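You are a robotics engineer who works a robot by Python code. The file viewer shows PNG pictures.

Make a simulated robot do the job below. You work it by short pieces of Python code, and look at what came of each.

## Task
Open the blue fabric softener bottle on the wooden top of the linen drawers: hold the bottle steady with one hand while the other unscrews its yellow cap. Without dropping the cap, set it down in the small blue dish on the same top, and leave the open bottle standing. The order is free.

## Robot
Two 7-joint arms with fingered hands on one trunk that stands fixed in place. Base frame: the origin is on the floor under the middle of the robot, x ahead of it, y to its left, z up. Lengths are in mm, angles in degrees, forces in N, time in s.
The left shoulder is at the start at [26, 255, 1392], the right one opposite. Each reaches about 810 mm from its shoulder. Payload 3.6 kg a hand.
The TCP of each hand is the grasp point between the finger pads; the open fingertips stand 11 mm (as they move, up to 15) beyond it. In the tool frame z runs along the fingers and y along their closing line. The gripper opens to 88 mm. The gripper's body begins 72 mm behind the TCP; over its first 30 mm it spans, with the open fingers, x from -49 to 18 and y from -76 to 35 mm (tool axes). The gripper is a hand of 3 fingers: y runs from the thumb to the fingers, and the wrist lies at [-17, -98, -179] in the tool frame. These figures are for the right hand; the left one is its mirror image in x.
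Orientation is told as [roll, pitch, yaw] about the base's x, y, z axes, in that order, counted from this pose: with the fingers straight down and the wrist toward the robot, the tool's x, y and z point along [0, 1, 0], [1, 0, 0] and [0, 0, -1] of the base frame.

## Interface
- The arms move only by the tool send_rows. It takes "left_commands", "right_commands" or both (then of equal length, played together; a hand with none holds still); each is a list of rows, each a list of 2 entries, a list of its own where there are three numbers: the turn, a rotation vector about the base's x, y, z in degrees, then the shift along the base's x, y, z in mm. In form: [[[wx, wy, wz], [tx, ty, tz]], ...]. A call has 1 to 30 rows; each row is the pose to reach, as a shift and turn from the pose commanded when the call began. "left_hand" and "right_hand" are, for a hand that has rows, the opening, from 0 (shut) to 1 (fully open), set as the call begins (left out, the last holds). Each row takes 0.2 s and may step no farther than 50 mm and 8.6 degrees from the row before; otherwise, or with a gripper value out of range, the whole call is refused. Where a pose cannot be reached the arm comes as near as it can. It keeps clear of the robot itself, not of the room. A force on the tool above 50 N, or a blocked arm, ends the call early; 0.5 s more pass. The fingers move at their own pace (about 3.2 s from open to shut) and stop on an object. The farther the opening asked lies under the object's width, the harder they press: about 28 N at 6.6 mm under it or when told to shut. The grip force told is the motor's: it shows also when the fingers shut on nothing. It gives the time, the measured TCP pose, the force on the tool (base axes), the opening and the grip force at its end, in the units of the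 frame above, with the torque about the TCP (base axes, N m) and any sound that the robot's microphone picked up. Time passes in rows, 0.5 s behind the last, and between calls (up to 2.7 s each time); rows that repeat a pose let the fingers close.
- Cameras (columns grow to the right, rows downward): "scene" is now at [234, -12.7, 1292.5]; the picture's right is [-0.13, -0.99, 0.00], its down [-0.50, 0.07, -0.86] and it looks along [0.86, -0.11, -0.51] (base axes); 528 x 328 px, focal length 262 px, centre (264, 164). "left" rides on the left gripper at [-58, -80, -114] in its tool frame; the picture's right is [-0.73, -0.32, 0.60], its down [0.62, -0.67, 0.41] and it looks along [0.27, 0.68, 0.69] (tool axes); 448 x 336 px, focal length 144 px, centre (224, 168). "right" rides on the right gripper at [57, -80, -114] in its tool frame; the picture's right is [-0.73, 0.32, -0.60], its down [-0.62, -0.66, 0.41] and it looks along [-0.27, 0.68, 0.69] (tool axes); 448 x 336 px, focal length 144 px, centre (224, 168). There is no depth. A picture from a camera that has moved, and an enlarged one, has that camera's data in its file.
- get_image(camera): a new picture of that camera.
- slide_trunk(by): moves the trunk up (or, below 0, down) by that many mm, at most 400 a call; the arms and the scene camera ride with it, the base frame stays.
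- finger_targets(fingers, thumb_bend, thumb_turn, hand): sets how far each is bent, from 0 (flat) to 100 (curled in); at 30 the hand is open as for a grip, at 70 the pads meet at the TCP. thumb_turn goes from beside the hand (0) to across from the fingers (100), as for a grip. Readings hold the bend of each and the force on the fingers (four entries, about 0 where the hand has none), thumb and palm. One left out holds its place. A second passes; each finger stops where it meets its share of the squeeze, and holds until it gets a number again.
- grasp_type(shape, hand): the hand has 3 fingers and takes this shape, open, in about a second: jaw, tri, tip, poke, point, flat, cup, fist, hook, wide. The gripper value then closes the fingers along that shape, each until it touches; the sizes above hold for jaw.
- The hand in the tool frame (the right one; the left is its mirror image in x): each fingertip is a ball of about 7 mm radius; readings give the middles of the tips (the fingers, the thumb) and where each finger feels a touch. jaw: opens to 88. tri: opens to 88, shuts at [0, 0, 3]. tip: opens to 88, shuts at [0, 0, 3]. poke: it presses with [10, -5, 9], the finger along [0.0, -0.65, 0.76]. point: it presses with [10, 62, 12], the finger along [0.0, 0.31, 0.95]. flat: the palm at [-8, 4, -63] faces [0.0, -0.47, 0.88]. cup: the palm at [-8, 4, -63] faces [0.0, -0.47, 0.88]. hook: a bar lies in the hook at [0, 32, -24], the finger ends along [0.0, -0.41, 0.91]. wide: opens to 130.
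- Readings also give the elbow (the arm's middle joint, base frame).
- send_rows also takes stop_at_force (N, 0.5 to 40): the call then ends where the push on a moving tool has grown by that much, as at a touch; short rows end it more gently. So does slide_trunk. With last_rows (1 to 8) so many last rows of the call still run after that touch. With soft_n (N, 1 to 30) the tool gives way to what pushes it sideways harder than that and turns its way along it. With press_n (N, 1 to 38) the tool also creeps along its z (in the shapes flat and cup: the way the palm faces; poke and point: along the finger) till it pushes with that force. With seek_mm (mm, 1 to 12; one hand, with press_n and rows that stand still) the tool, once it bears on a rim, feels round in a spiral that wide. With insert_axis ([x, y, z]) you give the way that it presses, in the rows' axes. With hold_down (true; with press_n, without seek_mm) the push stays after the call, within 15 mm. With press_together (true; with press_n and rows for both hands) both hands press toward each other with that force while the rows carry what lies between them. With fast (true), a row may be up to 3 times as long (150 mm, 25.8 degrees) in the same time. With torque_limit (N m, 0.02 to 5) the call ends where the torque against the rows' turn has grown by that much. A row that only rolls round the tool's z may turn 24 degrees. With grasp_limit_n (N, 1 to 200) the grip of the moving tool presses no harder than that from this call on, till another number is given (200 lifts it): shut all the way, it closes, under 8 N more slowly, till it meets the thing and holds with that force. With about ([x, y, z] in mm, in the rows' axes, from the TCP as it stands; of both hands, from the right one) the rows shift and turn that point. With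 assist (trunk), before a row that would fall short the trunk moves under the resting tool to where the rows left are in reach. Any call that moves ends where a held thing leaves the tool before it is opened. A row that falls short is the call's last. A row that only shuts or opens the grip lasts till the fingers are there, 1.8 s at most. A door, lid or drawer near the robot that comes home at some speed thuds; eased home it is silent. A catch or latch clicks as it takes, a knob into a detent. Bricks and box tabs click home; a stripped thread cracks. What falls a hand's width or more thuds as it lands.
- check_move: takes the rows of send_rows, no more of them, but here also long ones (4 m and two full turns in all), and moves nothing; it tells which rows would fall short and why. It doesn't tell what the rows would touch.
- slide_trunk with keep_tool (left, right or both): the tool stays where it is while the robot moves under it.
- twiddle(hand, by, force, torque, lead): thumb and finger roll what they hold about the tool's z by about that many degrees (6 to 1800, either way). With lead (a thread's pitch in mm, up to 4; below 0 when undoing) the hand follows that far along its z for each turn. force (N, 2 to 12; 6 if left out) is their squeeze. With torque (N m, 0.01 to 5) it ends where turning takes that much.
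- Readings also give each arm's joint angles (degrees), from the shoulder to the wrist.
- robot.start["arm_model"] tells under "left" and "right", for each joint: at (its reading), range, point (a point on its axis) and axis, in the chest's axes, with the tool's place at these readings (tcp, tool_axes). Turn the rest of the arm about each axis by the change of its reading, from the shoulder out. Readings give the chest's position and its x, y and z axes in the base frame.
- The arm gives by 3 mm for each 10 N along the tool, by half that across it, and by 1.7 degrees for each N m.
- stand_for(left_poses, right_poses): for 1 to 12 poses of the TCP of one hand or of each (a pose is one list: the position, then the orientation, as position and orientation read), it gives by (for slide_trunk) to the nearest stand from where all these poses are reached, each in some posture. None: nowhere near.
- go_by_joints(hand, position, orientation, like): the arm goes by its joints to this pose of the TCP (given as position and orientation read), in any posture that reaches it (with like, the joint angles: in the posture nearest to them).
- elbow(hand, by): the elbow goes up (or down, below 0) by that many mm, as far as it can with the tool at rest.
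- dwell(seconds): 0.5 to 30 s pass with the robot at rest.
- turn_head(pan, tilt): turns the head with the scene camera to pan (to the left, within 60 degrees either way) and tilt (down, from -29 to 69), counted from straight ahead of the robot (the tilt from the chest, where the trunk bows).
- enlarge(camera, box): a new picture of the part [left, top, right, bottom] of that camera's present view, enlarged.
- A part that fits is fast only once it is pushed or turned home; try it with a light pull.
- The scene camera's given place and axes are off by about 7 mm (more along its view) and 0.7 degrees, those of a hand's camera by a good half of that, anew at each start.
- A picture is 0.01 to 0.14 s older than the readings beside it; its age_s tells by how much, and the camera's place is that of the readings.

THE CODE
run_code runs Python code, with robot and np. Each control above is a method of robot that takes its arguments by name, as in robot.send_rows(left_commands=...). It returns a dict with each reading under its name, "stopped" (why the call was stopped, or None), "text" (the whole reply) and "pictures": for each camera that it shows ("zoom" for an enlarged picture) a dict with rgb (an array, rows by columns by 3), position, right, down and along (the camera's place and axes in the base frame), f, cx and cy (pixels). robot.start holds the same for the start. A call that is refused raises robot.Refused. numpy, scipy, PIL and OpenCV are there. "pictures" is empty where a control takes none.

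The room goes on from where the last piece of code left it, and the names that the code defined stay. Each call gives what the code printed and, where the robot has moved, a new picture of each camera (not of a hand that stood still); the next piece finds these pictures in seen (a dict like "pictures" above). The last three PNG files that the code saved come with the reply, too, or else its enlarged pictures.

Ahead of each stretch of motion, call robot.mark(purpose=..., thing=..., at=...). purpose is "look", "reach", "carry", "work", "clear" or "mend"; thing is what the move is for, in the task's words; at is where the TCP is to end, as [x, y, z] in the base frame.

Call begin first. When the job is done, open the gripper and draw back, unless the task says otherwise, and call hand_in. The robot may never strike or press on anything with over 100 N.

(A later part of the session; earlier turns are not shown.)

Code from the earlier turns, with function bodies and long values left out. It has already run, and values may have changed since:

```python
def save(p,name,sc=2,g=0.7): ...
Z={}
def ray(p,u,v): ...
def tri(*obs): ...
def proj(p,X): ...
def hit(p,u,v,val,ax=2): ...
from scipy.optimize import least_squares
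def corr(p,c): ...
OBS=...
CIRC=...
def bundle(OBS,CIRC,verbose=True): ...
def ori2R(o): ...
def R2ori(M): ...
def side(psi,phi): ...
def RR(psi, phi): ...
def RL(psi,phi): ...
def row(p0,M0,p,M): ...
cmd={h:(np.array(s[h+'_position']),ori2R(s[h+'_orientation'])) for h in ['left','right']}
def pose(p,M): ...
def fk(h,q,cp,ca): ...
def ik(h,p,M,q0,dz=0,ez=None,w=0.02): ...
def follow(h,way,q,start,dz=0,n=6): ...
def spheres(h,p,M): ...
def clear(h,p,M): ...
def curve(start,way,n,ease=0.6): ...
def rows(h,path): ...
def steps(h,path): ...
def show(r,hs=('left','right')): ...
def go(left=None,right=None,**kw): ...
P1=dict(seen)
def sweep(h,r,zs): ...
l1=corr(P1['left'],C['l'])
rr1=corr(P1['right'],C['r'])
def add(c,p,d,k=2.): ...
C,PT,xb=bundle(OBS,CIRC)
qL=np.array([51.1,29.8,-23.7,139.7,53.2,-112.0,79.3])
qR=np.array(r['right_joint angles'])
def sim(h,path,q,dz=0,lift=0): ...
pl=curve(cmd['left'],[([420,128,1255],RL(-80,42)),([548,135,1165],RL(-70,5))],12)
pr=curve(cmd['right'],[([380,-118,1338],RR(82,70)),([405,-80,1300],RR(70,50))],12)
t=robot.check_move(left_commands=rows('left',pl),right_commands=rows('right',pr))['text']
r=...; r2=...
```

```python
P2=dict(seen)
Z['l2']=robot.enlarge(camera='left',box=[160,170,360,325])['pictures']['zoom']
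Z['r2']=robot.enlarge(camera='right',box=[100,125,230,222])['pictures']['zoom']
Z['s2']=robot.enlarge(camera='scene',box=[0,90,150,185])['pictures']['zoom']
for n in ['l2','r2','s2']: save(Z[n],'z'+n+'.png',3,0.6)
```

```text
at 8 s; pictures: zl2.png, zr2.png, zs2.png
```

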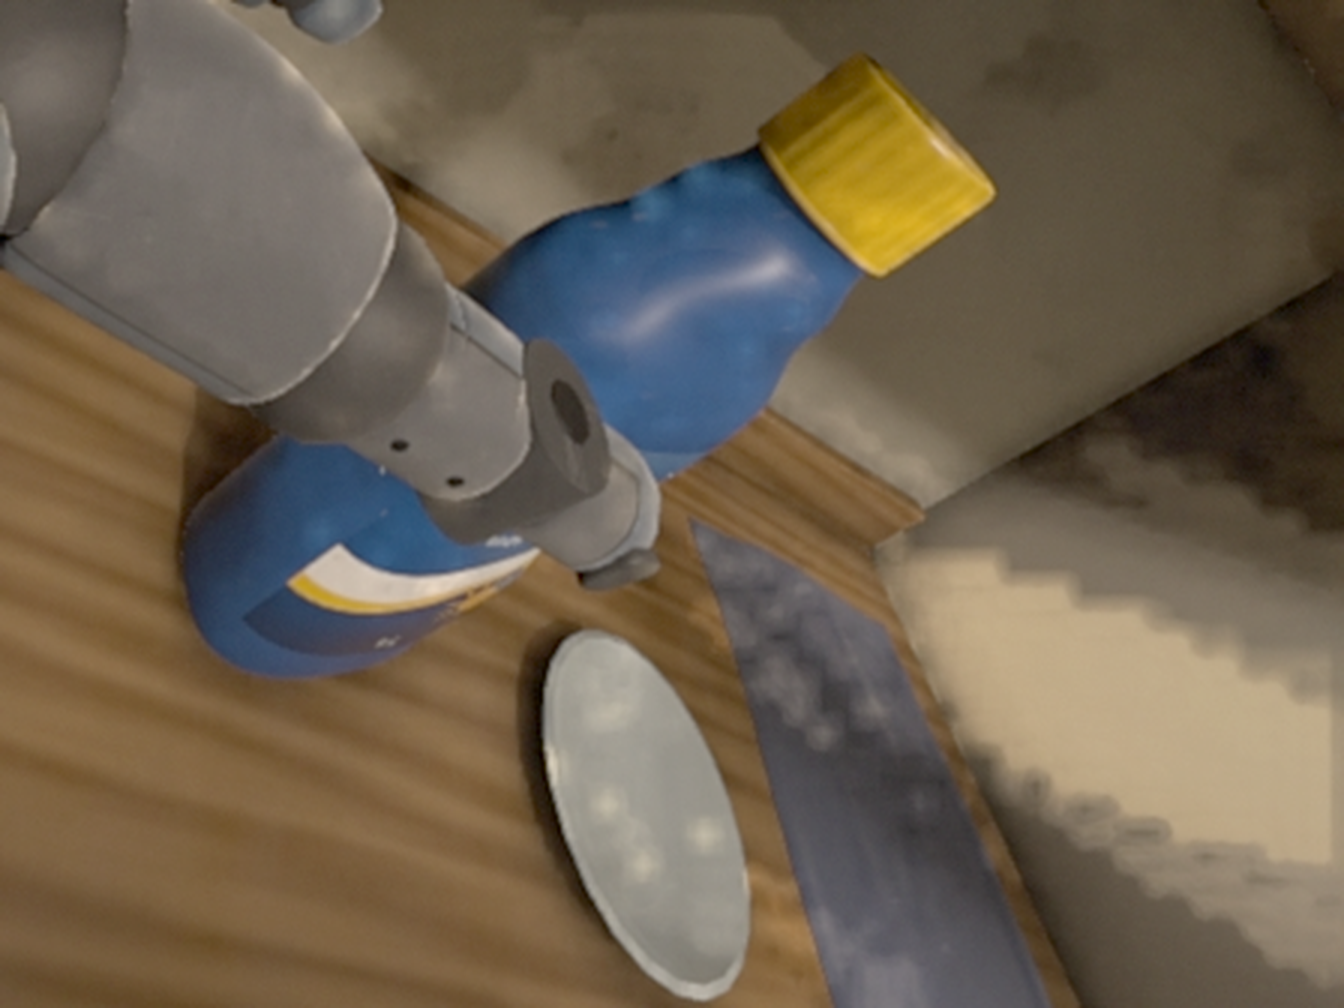

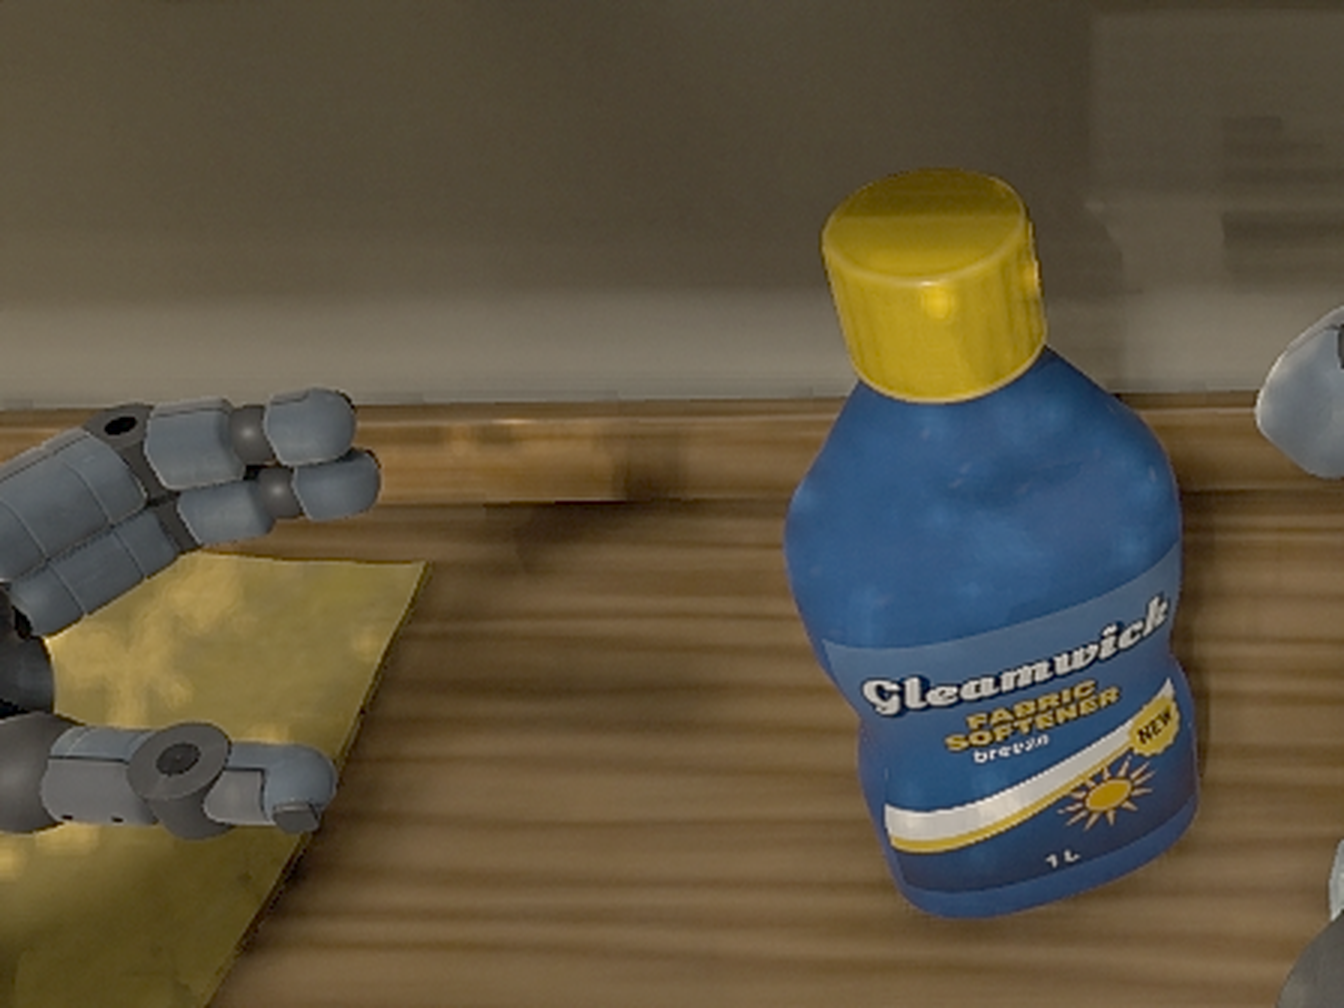

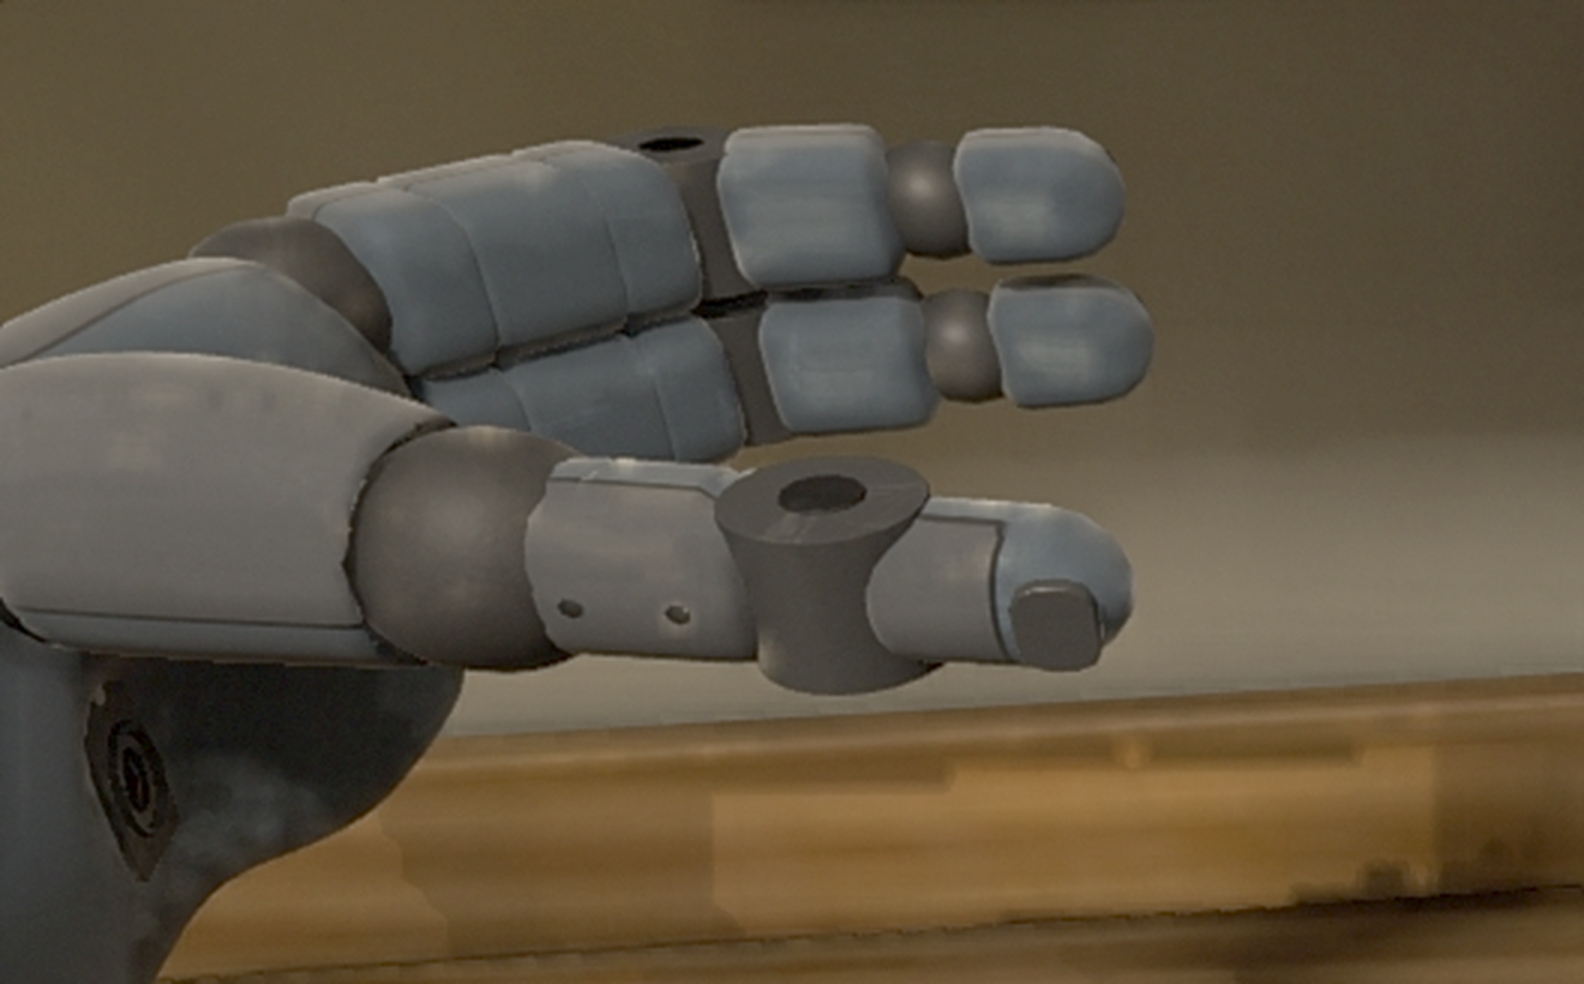

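```python
add('l',Z['l2'],{'stripeT':(339,544),'stripeB':(287,585),'labBL':(243,620),'1L':(388,642),'t1':(690,517),'t4':(872,548)},3.)
add('r',Z['r2'],{'sun':(1108,794),'new':(1154,726),'1L':(1063,859),'labTL':(824,641),'stripeT':(885,804),'stripeB':(891,849),'labBL':(903,889),'S':(957,743),'R':(1108,696),'t3':(429,563)},3.)
OBS.pop('dish',None)
CIRC['capB']+=[('l',Z['l2'],u/3,v/3) for u,v in [(758,140),(780,182),(810,222),(845,256),(872,275)]]+[('r',Z['r2'],u/3,v/3) for u,v in [(856,372),(885,394),(935,403),(990,391),(1030,364),(1046,335)]]
CIRC['dish']=[('s',Z['c'],u/2,v/2) for u,v in [(168,300),(203,193),(330,119),(450,100),(610,125),(755,203),(836,300),(853,370),(805,484),(665,554),(570,564),(370,524),(225,428)]]+\
 [('l',Z['l2'],u/3,v/3) for u,v in [(590,630),(548,670),(543,740),(570,850),(620,940),(695,999),(745,950),(745,870),(700,735),(650,663)]]+\
 [('l',Z['l1'],u/2,v/2) for u,v in [(560,497),(590,439),(670,416),(760,439),(820,485),(836,530),(806,590),(735,614),(650,601),(585,555)]]+\
 [('l',Z['l'],u,v) for u,v in [(250,175),(335,119),(392,157),(305,214)]]+[('r',Z['r'],u,v) for u,v in [(183,263),(220,229),(259,268),(223,302)]]
def tips(r,h): return np.array(r[h+'_fingertips'])@ori2R(r[h+'_orientation']).T+r[h+'_position']
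tp=tips(r2,'left')
KN=[('s',Z['s2'],1070/3,198/3,tp[0]),('s',Z['s2'],1099/3,342/3,tp[1]),('s',Z['s2'],1062/3,583/3,tp[2]),('r',Z['r2'],322/3,424/3,tp[0]),('r',Z['r2'],348/3,482/3,tp[1]),('r',Z['r2'],298/3,783/3,tp[2])]
for c,p,u,v,X in KN: print(proj(corr(p,C[c]),X)*3,proj(p,X)*3,u*3,v*3)
CI={'capB':[618,-3,1178,25],'dish':[572,-160,962,55]}
def bundle2(verbose=True):
    names=list(OBS);cn=list(CIRC)
    key=lambda p:tuple(np.round(p['position'],1))
    views=sorted({key(o[1]) for n in names for o in OBS[n]}|{key(o[1]) for n in cn for o in CIRC[n]}|{key(o[1]) for o in KN})
    X0=np.array([PT[n] if n in PT else tri(*[(p,u,v) for c,p,u,v in OBS[n]])[0] for n in names])
    a=19+4*len(cn);b=a+6*len(views)
    x0=np.r_[C['s'],C['l'],C['r'],950,np.ravel([CI[n] for n in cn]),np.zeros(6*len(views)),X0.ravel()]
    ci={'s':0,'l':6,'r':12}
    def res(x):
        r=[];X=x[b:].reshape(-1,3);V=x[a:b].reshape(-1,6);cache={}
        def cam(c,p):
            if id(p) not in cache: cache[id(p)]=corr(p,x[ci[c]:ci[c]+6]+V[views.index(key(p))])
            return cache[id(p)]
        for n,Xi in zip(names,X):
            for c,p,u,v in OBS[n]: r+=list((proj(cam(c,p),Xi)-[u,v])/(0.6 if p['f']<400 else 1.0))
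            if n[0]=='t': r.append((Xi[2]-x[18]-(0 if n=='t4' else 1))/1.0)
        for i,n in enumerate(cn):
            cc=x[19+4*i:23+4*i]
            for c,p,u,v in CIRC[n]:
                o,d=ray(cam(c,p),u,v);h=o+d*(cc[2]-o[2])/d[2]
                e=h[:2]-cc[:2];nn=e/np.linalg.norm(e)
                r.append((np.linalg.norm(e)-cc[3])/np.sqrt(1+(nn@d[:2]/d[2])**2)/0.6)
        for c,p,u,v,Xk in KN:
            r+=list((proj(cam(c,p),Xk)-[u,v])/p['f']*np.linalg.norm(Xk-p['position'])/2.0)
        r+=list(x[0:6]/[4,4,6,.45,.45,.45])+list(x[6:12]/[2.3,2.3,3.5,.25,.25,.25])+list(x[12:18]/[2.3,2.3,3.5,.25,.25,.25])
        r+=list((V/[.5,.5,.5,.1,.1,.1]).ravel())
        return np.array(r)
    o=least_squares(res,x0,loss='soft_l1',f_scale=2,x_scale='jac',max_nfev=30)
    x=o.x;sd=np.sqrt(np.diag(np.linalg.inv(o.jac.T@o.jac)))
    for c,i in ci.items(): C[c]=x[i:i+6]
    PT.update(zip(names,x[b:].reshape(-1,3)))
    print('rms',np.sqrt(np.mean(o.fun**2)),'max',abs(o.fun).max())
    for c in C: print(c,C[c].round(2).tolist())
    print('table',x[18],sd[18])
    for i,n in enumerate(cn): CI[n]=x[19+4*i:23+4*i];print(n,CI[n],sd[19+4*i:23+4*i])
    if verbose:
        for n in names: print(n,PT[n])
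    return x
xb=bundle2()
print('cap top',hit(corr(Z['a'],C['s']),503/2,152/2,CI['capB'][0],0))
```

```text
[1032.1  173.8] [1130.8  240.6] 1070.0 198.0
[1059.4  327.3] [1156.   389.8] 1099.0 342.0
[1005.2  571. ] [1128.3  638.3] 1062.0 583.0
[305.1 412.4] [342.3 408.5] 322.0 424.0
[330.8 474. ] [367.2 469.5] 348.0 482.0
[272.6 770.9] [313.8 763. ] 298.0 783.0
rms 0.6384285434048127 max 3.325245218612357
s [4.56, 4.64, 4.96, 0.04, 0.08, -0.19]
l [0.69, -0.37, -6.35, -0.29, -0.14, 0.38]
r [0.67, -0.65, 1.0, 0.37, 0.43, 0.04]
table 952.6241005561611 2.8253781476725717
capB [ 616.    -0.9 1180.1   24.9] [1.7 0.7 1.1 0.3]
dish [ 573.7 -154.9  967.4   54.8] [1.7 1.4 2.2 0.3]
sun [ 590.5  -28.7 1008.3]
new [ 603.1  -44.3 1027.5]
1L [582.8 -11.8 982.8]
labTL [ 579.9   40.6 1104. ]
stripeT [ 580.9   39.4 1020.1]
stripeB [579.   40.6 997.9]
labBL [578.3  40.3 976.1]
S [ 580.5   12.1 1053.1]
R [ 597.1  -32.5 1052.4]
idot [ 593.9  -32.3 1088. ]
t1 [ 724.7 -270.9  953.6]
t2 [ 470.4 -265.7  953.4]
t3 [744.5 270.7 953.8]
t4 [ 779.2 -505.3  952.7]
t5 [ 720.3 -468.5  953.6]
cb [ 476.4 -101.1 1352.7]
ct [ 478.3 -100.5 1409.5]
cap top [ 616.    -0.1 1215.8]
at 8 s; pictures: none, as the robot has not moved
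```

```python
robot.mark(purpose='reach',thing='blue fabric softener bottle',at=[545,136,1062])
r=robot.slide_trunk(by=-103);show(r);r3=r
def sync(r,hs=('left','right')):
    for h in hs: cmd[h]=(np.array(r[h+'_position']),ori2R(r[h+'_orientation']))
sync(r)
```

```text
stopped None t 10.1
  left_position [546.6, 136.5, 1063.5]
  left_orientation [-85.0, 0.0, 19.9]
  left_wrist_force [-0.7, -0.3, 0.0]
  left_moment [0.02, 0.02, -0.02]
  left_width 87.6
  left_grip_force 0.0
  left_shape jaw
  left_bend [30.0, 30.0, 97.0]
  left_finger forces [0.0, 0.0, 0.0, 0.0, 0.1, 0.0]
  left_fingertips [[-9.9, 51.4, 3.2], [10.2, 50.7, 2.6], [-0.3, -51.2, 0.8]]
  left_joint angles [13.6, 21.2, -16.2, 103.5, 55.7, -24.2, 57.0]
  left_elbow [122.7, 357.6, 1005.4]
  right_position [404.3, -78.9, 1200.1]
  right_orientation [39.7, 0.0, -19.6]
  right_wrist_force [-0.7, -0.1, 0.0]
  right_moment [-0.03, 0.0, -0.01]
  right_width 87.6
  right_grip_force 0.1
  right_shape jaw
  right_bend [30.0, 30.0, 97.0]
  right_finger forces [0.1, 0.1, 0.0, 0.0, 0.0, 0.0]
  right_fingertips [[9.5, 50.9, 2.8], [-9.3, 51.1, 3.1], [-0.9, -50.5, 1.0]]
  right_joint angles [53.0, 24.6, -39.1, 143.0, 32.9, -110.7, 101.0]
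  right_elbow [274.5, -369.9, 1119.4]
  trunk travel left (down, up) [-431.0, 326.0]
  chest position [21.7, 0.6, 1289.3]
  chest axes [[0.9987, 0.0, -0.0504], [0.0, 1.0, -0.0001], [0.0504, 0.0001, 0.9987]]
  head pan, tilt [-7.4, 30.3]
  stops so far 1
at 10 s; pictures: scene, right, left
```

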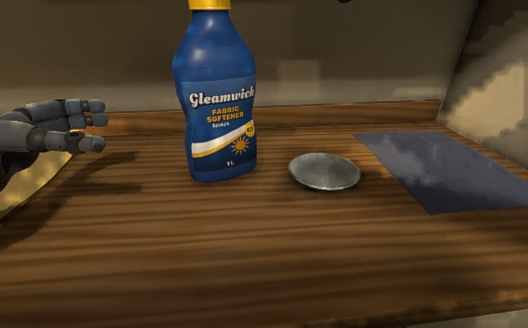

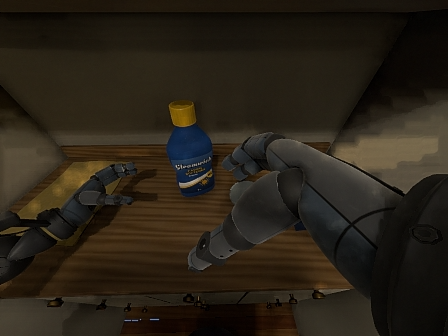

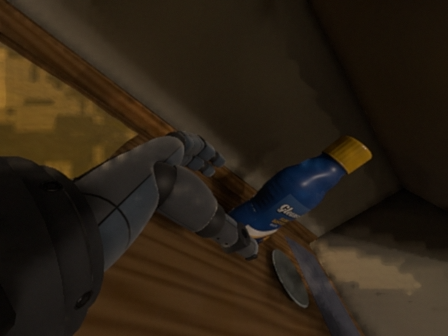

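```python
P3=dict(seen)
robot.mark(purpose='look',thing='yellow cap',at=list(map(float,cmd['right'][0])))
r=robot.turn_head(pan=-7.4,tilt=11)
Z['s3']=robot.enlarge(camera='scene',box=[150,75,380,295])['pictures']['zoom']
Z['l3']=robot.enlarge(camera='left',box=[190,130,400,310])['pictures']['zoom']
Z['r3']=robot.enlarge(camera='right',box=[100,95,240,200])['pictures']['zoom']
for n in ['s3','l3','r3']: save(Z[n],'z'+n+'.png',3,0.6)
print(Z['s3']['position'])
```

```text
[ 244.2  -12.9 1219.1]
at 11 s; pictures: scene, zs3.png, zl3.png, zr3.png
```

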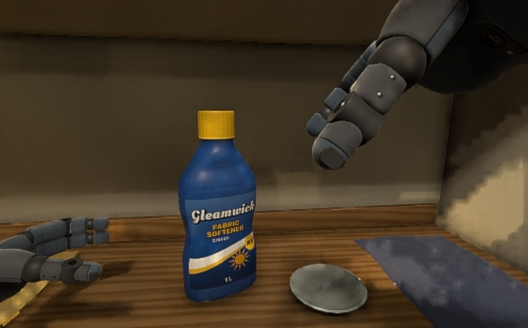

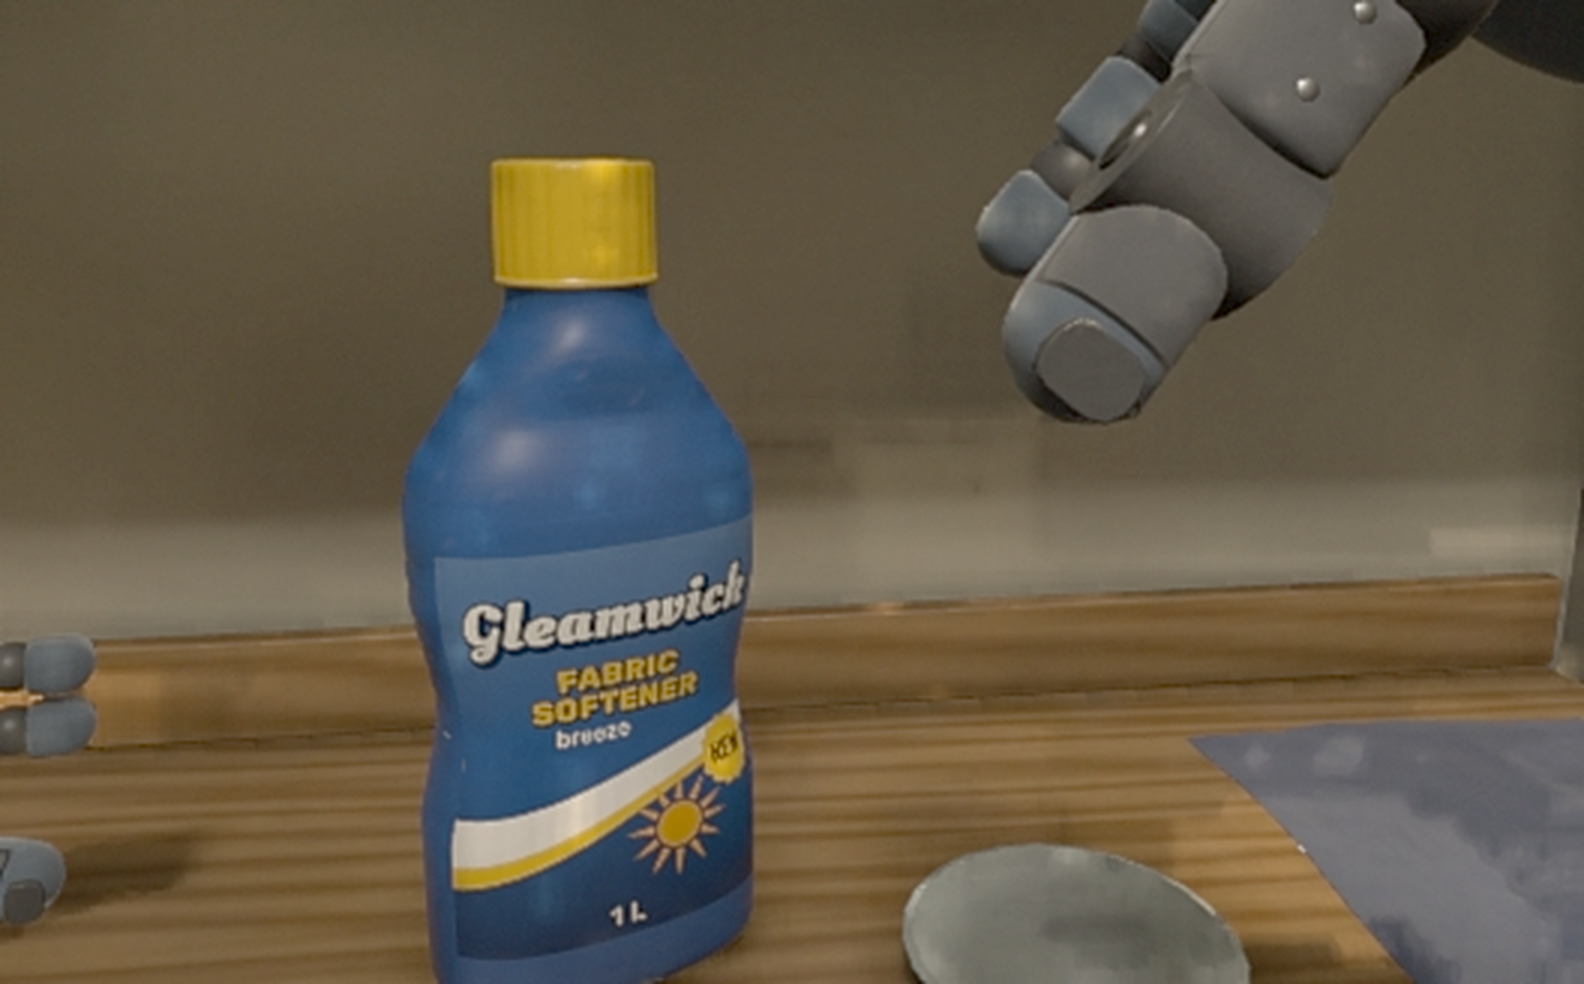

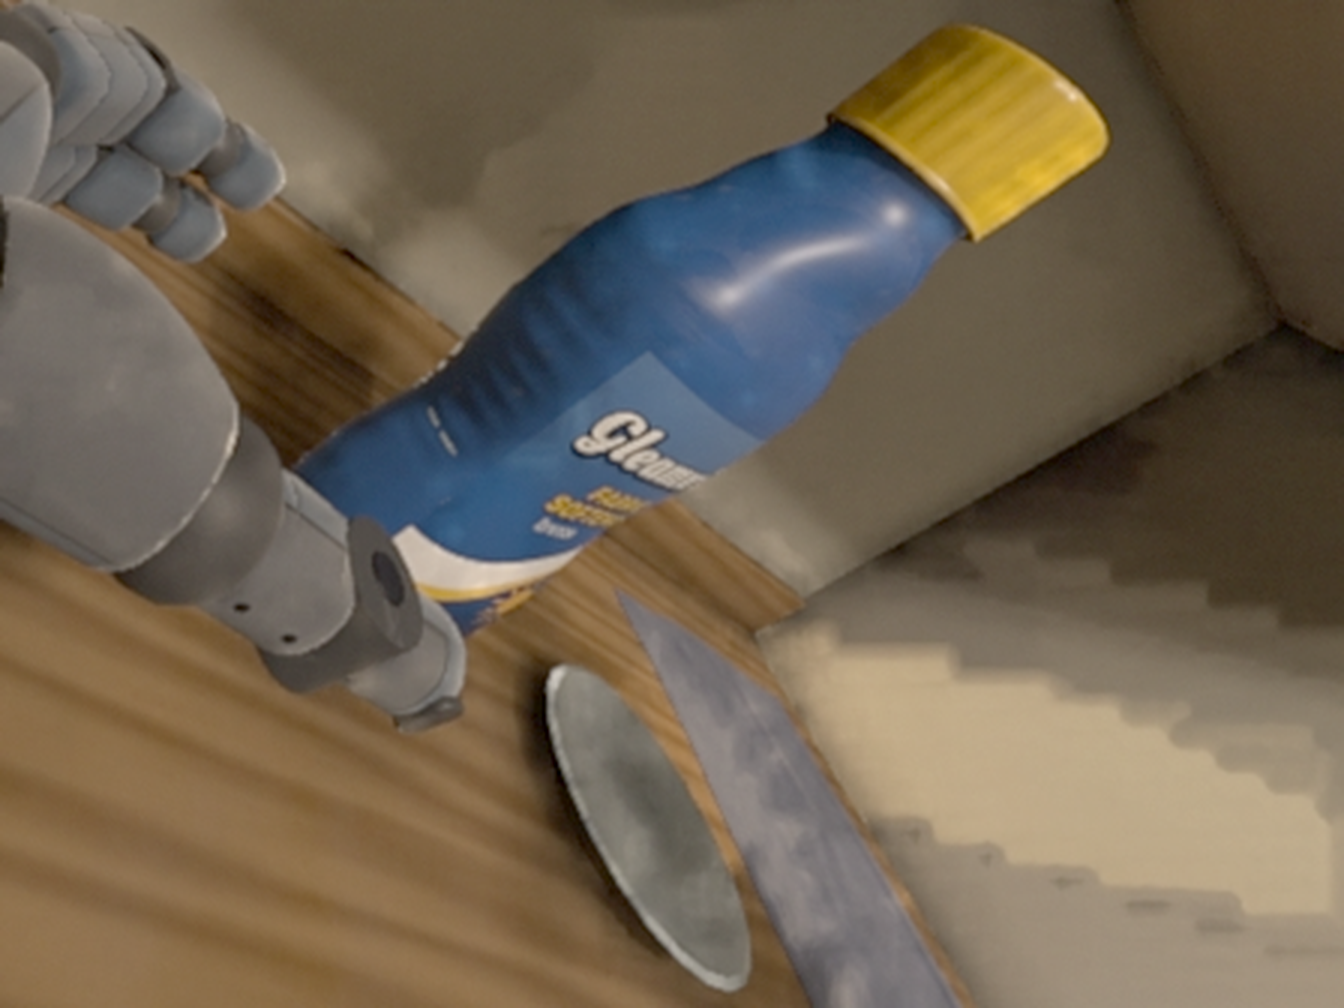

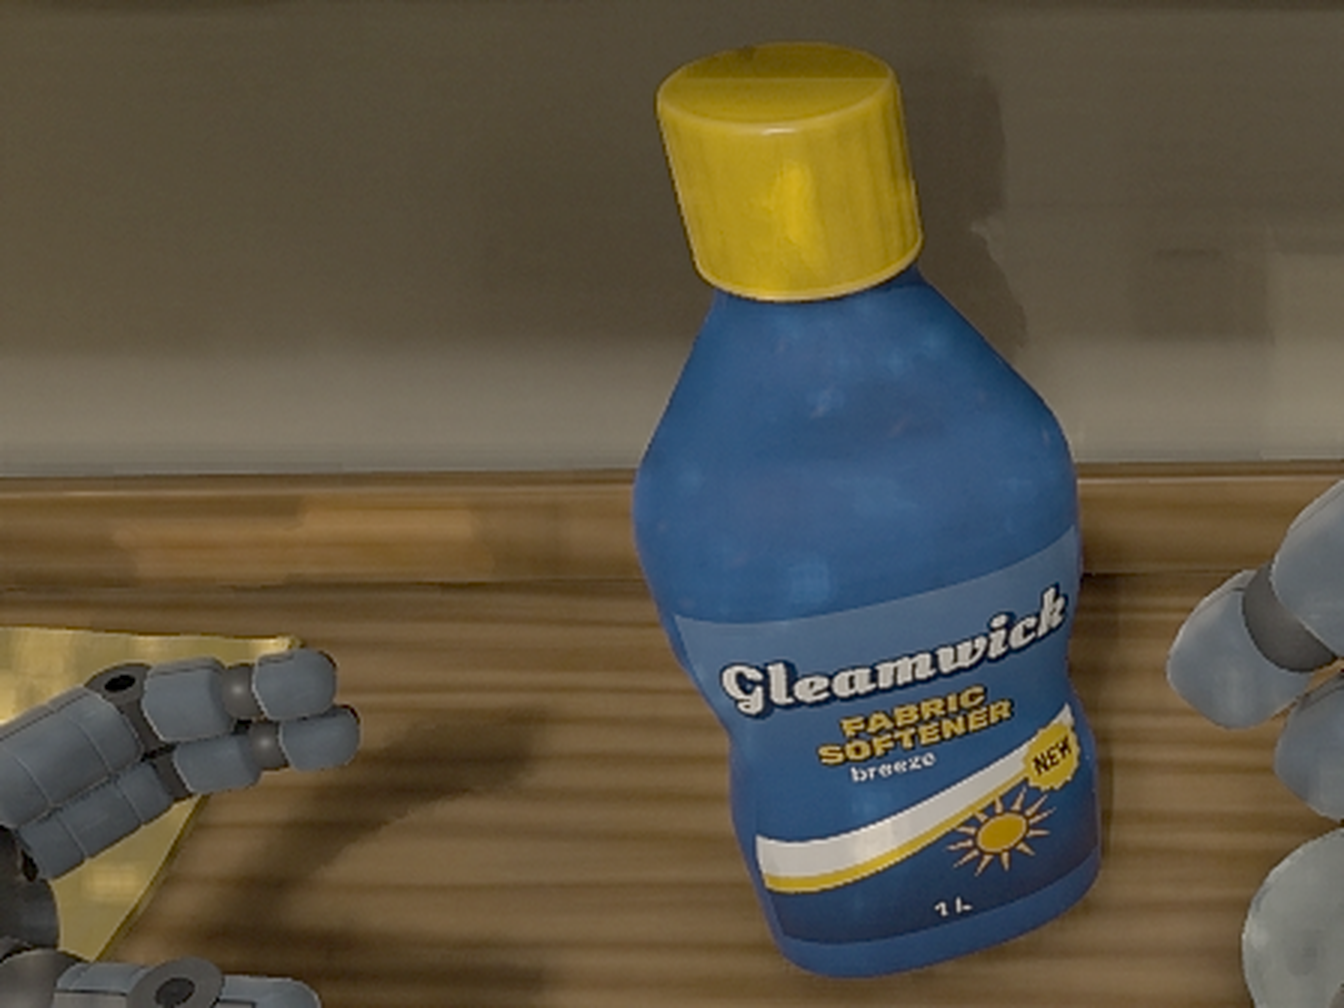

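```python
add('s',Z['s3'],{'sun':(678,824),'new':(723,747),'1L':(628,913),'labTL':(435,558),'stripeT':(453,821),'stripeB':(452,891),'labBL':(459,958),'S':(542,715),'R':(688,684),'t1':(1188,738),'t4':(1553,665)},3.)
add('l',Z['l3'],{'labTL':(649,351),'stripeT':(412,525),'t1':(614,587),'t4':(755,632)},3.)
add('r',Z['r3'],{'sun':(1002,832),'new':(1052,758),'1L':(953,907),'labTL':(675,617),'stripeT':(756,836),'stripeB':(765,890),'labBL':(782,939),'S':(832,757),'R':(1001,713)},3.)
CIRC['capB']+=[('s',Z['s3'],u/3,v/3) for u,v in [(505,286),(575,289),(645,285)]]+[('r',Z['r3'],u/3,v/3) for u,v in [(697,274),(730,294),(790,302),(850,293),(900,272),(922,245)]]+[('l',Z['l3'],u/3,v/3) for u,v in [(835,119),(880,146),(920,180),(955,214),(972,238)]]
tp=tips(r3,'left');tq=tips(r3,'right')
KN+=[('s',Z['s3'],68/3,663/3,tp[0]),('s',Z['s3'],70/3,724/3,tp[1]),('s',Z['s3'],28/3,877/3,tp[2]),('r',Z['r3'],303/3,684/3,tp[0]),('r',Z['r3'],329/3,737/3,tp[1]),('s',Z['s3'],1017/3,233/3,tq[0]),('s',Z['s3'],1078/3,345/3,tq[2])]
xb=bundle2(False)
for c,p,u,v,X in KN: print((proj(corr(p,C[c]),X)-[u,v])/p['f']*np.linalg.norm(X-p['position']))
s3=corr(Z['s3'],C['s']);X=CI['capB'][0]
for u,v in [(492,159),(654,159),(494,280),(659,280),(403,510),(752,500),(436,715),(735,670),(423,810),(753,750)]: print((u,v),hit(s3,u/3,v/3,X,0))
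d=PT['R']-PT['S'];print(np.degrees(np.arctan2(d[1],d[0])))
```

```text
rms 0.621352239910241 max 3.413760734057689
s [4.21, 3.22, 5.29, -0.0, 0.06, -0.13]
l [1.08, -0.63, -6.28, -0.28, -0.23, 0.45]
r [0.35, -1.24, 2.12, 0.41, 0.38, 0.09]
table 953.6591029630613 2.049831235155231
capB [ 616.1   -0.5 1180.8   24.8] [1.3 0.5 0.7 0.3]
dish [ 574.2 -153.9  968.2   54.7] [1.3 1.  1.5 0.2]
[0.  0.7]
[-0.3  2. ]
[-1.3  1.9]
[-0.1  0.5]
[-0.3  1.5]
[-2.   0.7]
[-0.2 -2.7]
[-1.5 -1.1]
[-2.4 -2. ]
[ 1.2 -3.6]
[ 0.3 -2.4]
[ 0.7 -0.9]
[ 1.7 -1. ]
(492, 159) [ 616.1   24.  1216.8]
(654, 159) [ 616.1  -24.5 1217. ]
(494, 280) [ 616.1   25.  1180.4]
(659, 280) [ 616.1  -25.3 1180. ]
(403, 510) [ 616.1   56.2 1108.3]
(752, 500) [ 616.1  -54.3 1107.7]
(436, 715) [ 616.1   49.9 1038.3]
(735, 670) [ 616.1  -48.3 1048.6]
(423, 810) [ 616.1   55.9 1004.7]
(753, 750) [ 616.1  -54.3 1019.1]
-69.80887025749011
at 11 s; pictures: none, as the robot has not moved
```

```python
cp0=np.array(r3['chest position']);ca0=r3['chest axes']
B=CI['capB'][:2].copy();PHI=26
def capP(psi,z,back=0,c=None):
    M=RR(psi,PHI);c=B if c is None else c
    return np.r_[c,z]-4*M[:,2]-back*side(psi,0),M
def botP(d,z=1050): return np.r_[B,z]-d*side(-70,0),RL(-70,5)
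GZ=1202.
pl=curve(cmd['left'],[botP(85,1052),botP(45),botP(5)],16)
pr=curve(cmd['right'],[(np.array([480,-70,1202.]),RR(55,36)),capP(30,GZ,55),capP(12,GZ)],16)
print(steps('left',pl),steps('right',pr))
print(robot.check_move(left_commands=rows('left',pl),right_commands=rows('right',pr))['text'])
qL=np.array(r3['left_joint angles']);qR=np.array(r3['right_joint angles'])
o,q=sim('right',pr,qR);print(o)
sw=[capP(a,GZ) for a in range(20,131,10)]
print(sim('right',sw,q)[0])
print(robot.check_move(left_commands=rows('left',pl+[pl[-1]]*len(sw)),right_commands=rows('right',pr+sw))['text'])
print('cap in right tool',np.array([M.T@(np.r_[B,GZ]-p) for p,M in pr]).T)
print('bottle in left tool',np.array([M.T@(np.r_[B,1050]-p) for p,M in pl]).T)
cl,rl_=spheres('left',*pl[-1])
for a in [0,12,30]:
    c,r_=spheres('right',*capP(a,GZ));print(a,(np.linalg.norm(c[:,None]-cl,axis=2)-r_[:,None]-rl_).min())
```

```text
(np.float64(12.162322335470103), np.float64(0.01732394981663208)) (np.float64(19.26993862174542), np.float64(5.429633788893446))
every row is in reach
left fingertips at the last pose, as now bent (base frame): [[663.0, 17.0, 1059.0], [663.0, 19.0, 1039.0], [567.0, -15.0, 1049.0]]
right fingertips at the last pose, as now bent (base frame): [[630.0, -50.0, 1210.0], [621.0, -52.0, 1192.0], [603.0, 48.0, 1202.0]]
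[[ 274.5 -367.5 1118.1  142.4 -109.6    0.    87.5  136.2]
 [ 272.3 -367.2 1114.8  141.2 -107.8    0.    84.4  130.2]
 [ 270.  -365.4 1110.7  139.7 -105.5    0.    81.4  123.5]
 [ 268.2 -361.8 1106.1  137.8 -103.2    0.    79.2  116.8]
 [ 267.2 -355.8 1101.5  135.4 -100.9    0.    78.1  111. ]
 [ 267.6 -347.1 1097.6  132.7  -99.2    0.    69.6  107.2]
 [ 270.4 -334.1 1095.   129.3  -98.2    0.    57.6  106.5]
 [ 275.3 -316.9 1094.6  124.9  -98.     0.    46.   109.8]
 [ 281.2 -297.  1096.5  119.8  -98.5    0.    35.2  116.9]
 [ 287.5 -276.  1101.   114.   -99.5    0.    26.   127.1]
 [ 293.2 -255.4 1107.5  107.8 -100.9    0.    20.   138.9]
 [ 298.1 -235.5 1115.5  101.5 -102.2    0.    18.4  151.4]
 [ 301.9 -216.9 1124.5   95.2 -103.4    0.    18.3  160.1]
 [ 304.5 -200.4 1133.4   89.3 -104.3    0.    18.2  169. ]
 [ 306.  -186.7 1141.4   84.2 -104.8    0.    18.1  177.2]
 [ 306.7 -176.7 1147.6   80.2 -105.1    0.    18.   183.1]]
[[ 306.7 -200.9 1137.    87.2 -100.1    0.    18.   165.2]
 [ 305.4 -230.5 1127.7   93.8  -92.9    0.    18.   143.2]
 [ 303.4 -259.1 1122.7   98.2  -84.7    0.    18.   123.6]
 [ 301.3 -286.1 1122.5  100.2  -75.7    0.    18.   108. ]
 [ 300.1 -310.6 1127.2   99.8  -66.3    0.    18.    98.1]
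 [ 300.7 -331.  1136.9   97.1  -57.     0.    18.    95.1]
 [ 303.4 -344.4 1149.5   92.1  -49.2    0.    18.    99.7]
 [ 307.9 -343.9 1158.1   84.8  -46.4    0.    18.   111. ]
 [ 315.  -328.3 1163.2   75.1  -51.     0.    18.   116.2]
 [ 326.  -304.9 1176.9   62.4  -59.8    0.    18.   125.1]
 [ 339.7 -274.2 1207.2   44.6  -70.4    0.    18.   137.2]
 [ 349.8 -224.  1278.2   11.2  -81.7    5.8   18.   151.5]]
right hand would fall short: row 28 (row 28: the arm is stretched; short by 1.0 mm and 3.0 degrees; the last pose is in reach with the trunk moved by -50.0 mm; with assist the robot looks for a place from which the rows are in reach)
left fingertips at the last pose, as now bent (base frame): [[663.0, 17.0, 1059.0], [663.0, 19.0, 1039.0], [567.0, -15.0, 1049.0]]
right fingertips at the last pose, as now bent (base frame): [[653.0, 34.0, 1210.0], [658.0, 28.0, 1192.0], [578.0, -36.0, 1202.0]]
cap in right tool [[111.1 108.  102.9  95.7  86.6  76.4  64.8  52.6  41.2  31.3  23.2  16.5
   10.8   6.1   2.5   0. ]
 [162.  146.8 128.7 108.6  87.3  65.7  45.6  28.6  15.3   5.7  -0.6  -4.1
   -4.8  -3.8  -1.9  -0. ]
 [ 95.4 100.4 105.  108.4 109.7 108.6 103.2  93.4  80.5  66.1  51.7  38.3
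   26.5  16.7   9.2   4. ]]
bottle in left tool [[ -0.6  -1.5  -2.5  -3.5  -4.4  -5.1  -5.4  -5.4  -5.1  -4.7  -3.9  -3.
   -2.2  -1.4  -0.9  -0.4]
 [ 16.7  14.1  11.1   8.1   5.2   2.8   0.9  -0.3  -0.5  -0.2   0.    0.
    0.    0.    0.   -0. ]
 [148.6 142.3 134.4 125.2 114.9 103.9  92.3  80.4  68.3  56.2  44.7  34.1
   24.6  16.4   9.8   5. ]]
0 62.99603881766441
12 70.93007486602761
30 91.02678210901504
at 11 s; pictures: scene
```

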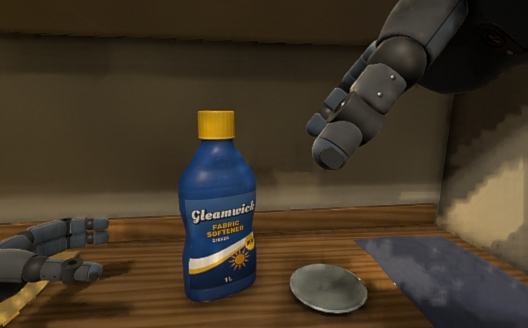

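```python
Z['rc']=robot.enlarge(camera='right',box=[0,170,150,300])['pictures']['zoom'];save(Z['rc'],'zrc.png',3,0.45)
sc_=robot.get_image(camera='scene')['pictures']['scene'];save(sc_,'sc.png',3,0.5)
p,M=cmd['left'];q=corr(Z['rc'],C['r'])
for n,X in [('cam',[-58,-80,-114]),('wrist',[17,-98,-179])]:
    W=p+M@X;print(n,W,proj(q,W)*3,proj(q,W+[0,0,20])*3)
print(hit(corr(sc_,C['s']),200,40,790,0),hit(corr(sc_,C['s']),360,46,790,0))
```

```text
cam [ 434.4  211.3 1131.2] [182.5 326.9] [ 71.9 269.4]
wrist [ 393.3  272.2 1062.2] [ 10.4 689.9] [-102.1  660.7]
[ 790.    33.9 1348.1] [ 790.  -285.7 1348.1]
at 11 s; pictures: zrc.png, sc.png
```

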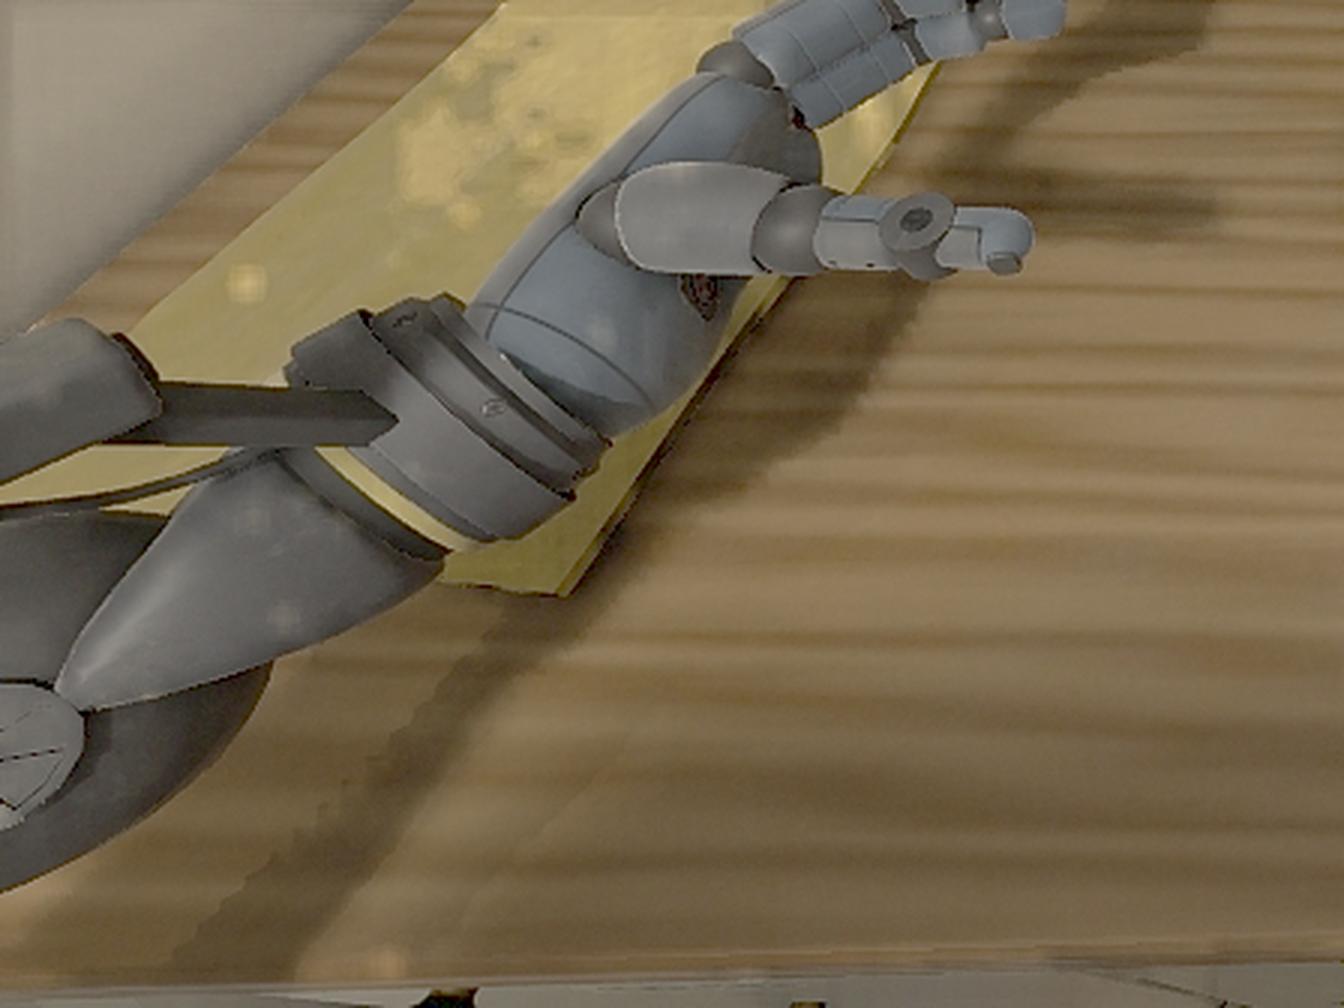

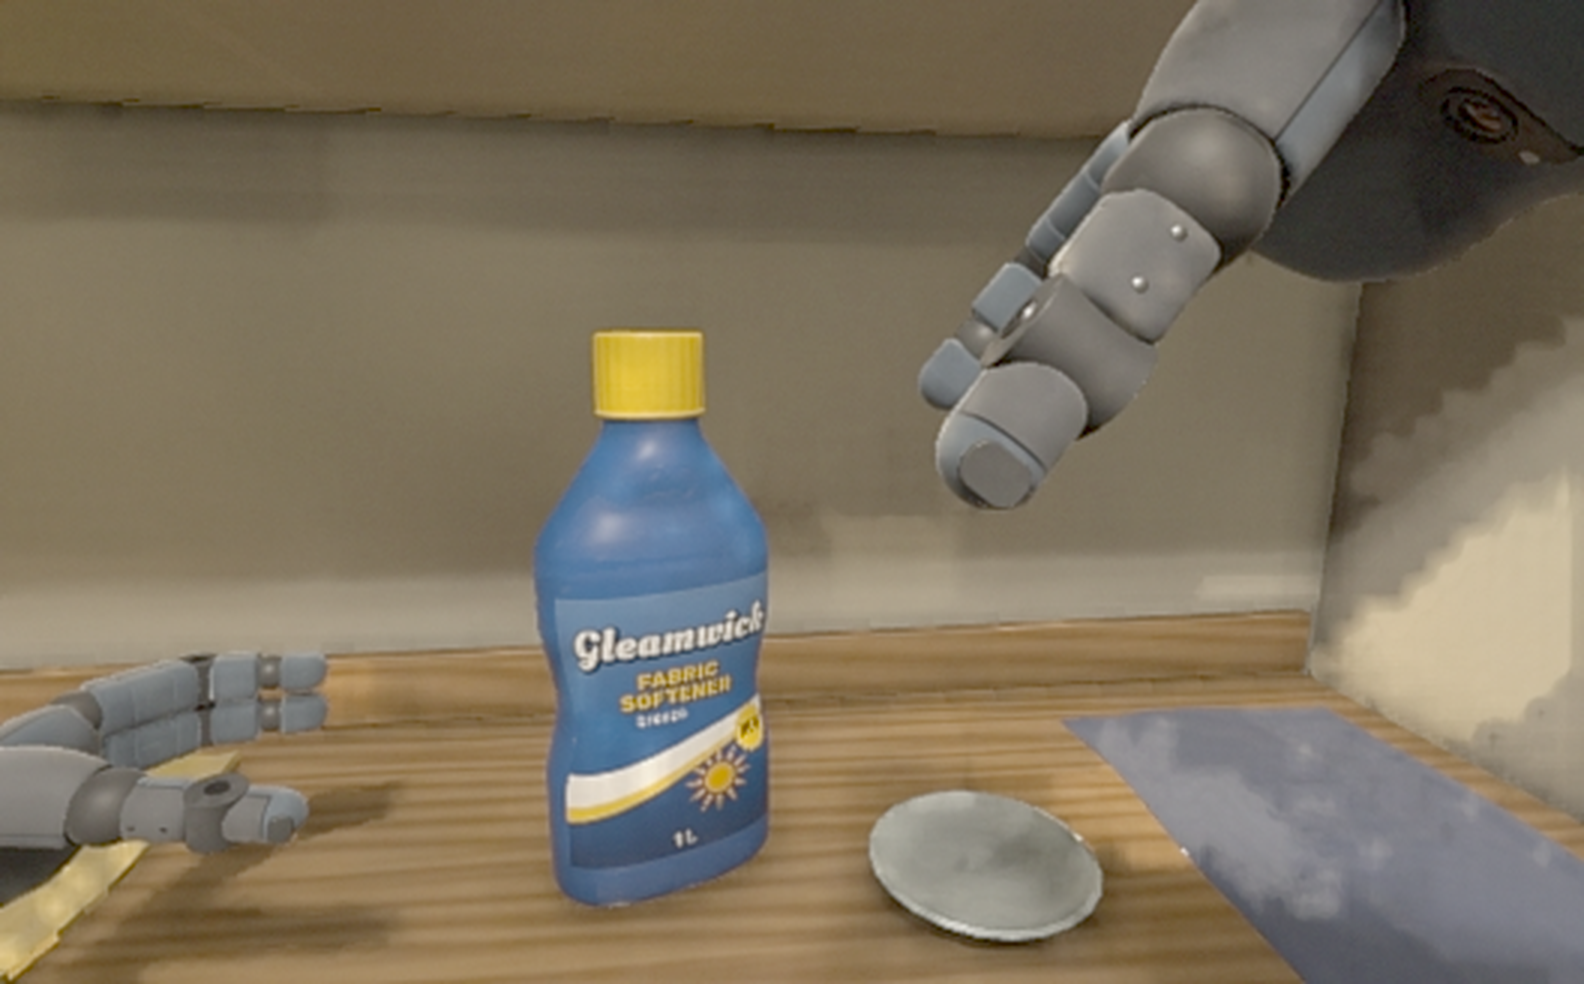

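```python
pl=curve(cmd['left'],[botP(85,1052),botP(45),botP(5)],10,ease=0.8)
robot.mark(purpose='reach',thing='blue fabric softener bottle',at=pl[-1][0].tolist())
r=go(left=pl);show(r,['left']);print(pl[-1][0])
```

```text
stopped None t 13.9
  left_position [614.0, 3.1, 1049.4]
  left_orientation [-85.0, -0.1, 20.3]
  left_wrist_force [0.8, 0.0, 0.6]
  left_moment [0.04, 0.0, 0.02]
  left_width 87.6
  left_grip_force 0.0
  left_shape jaw
  left_bend [30.0, 30.0, 97.0]
  left_finger forces [0.1, 0.0, 0.0, 0.0, 0.0, 0.1]
  left_fingertips [[-9.9, 51.4, 3.2], [10.2, 50.7, 2.6], [-0.3, -51.2, 0.8]]
  left_joint angles [26.5, -0.8, -21.4, 80.4, 41.6, -19.8, 54.2]
  left_elbow [192.8, 237.9, 1013.9]
  left joints allow a turn about the tool's z of [70.0, -10.0]
  trunk travel left (down, up) [-431.0, 326.0]
  chest position [22.3, -0.1, 1288.3]
  chest axes [[0.9987, 0.0, -0.0509], [0.0, 1.0, 0.0003], [0.0509, -0.0003, 0.9987]]
  head pan, tilt [-7.4, 11.0]
  stops so far 1
[ 614.4    4.2 1050. ]
at 14 s; pictures: scene, left
```

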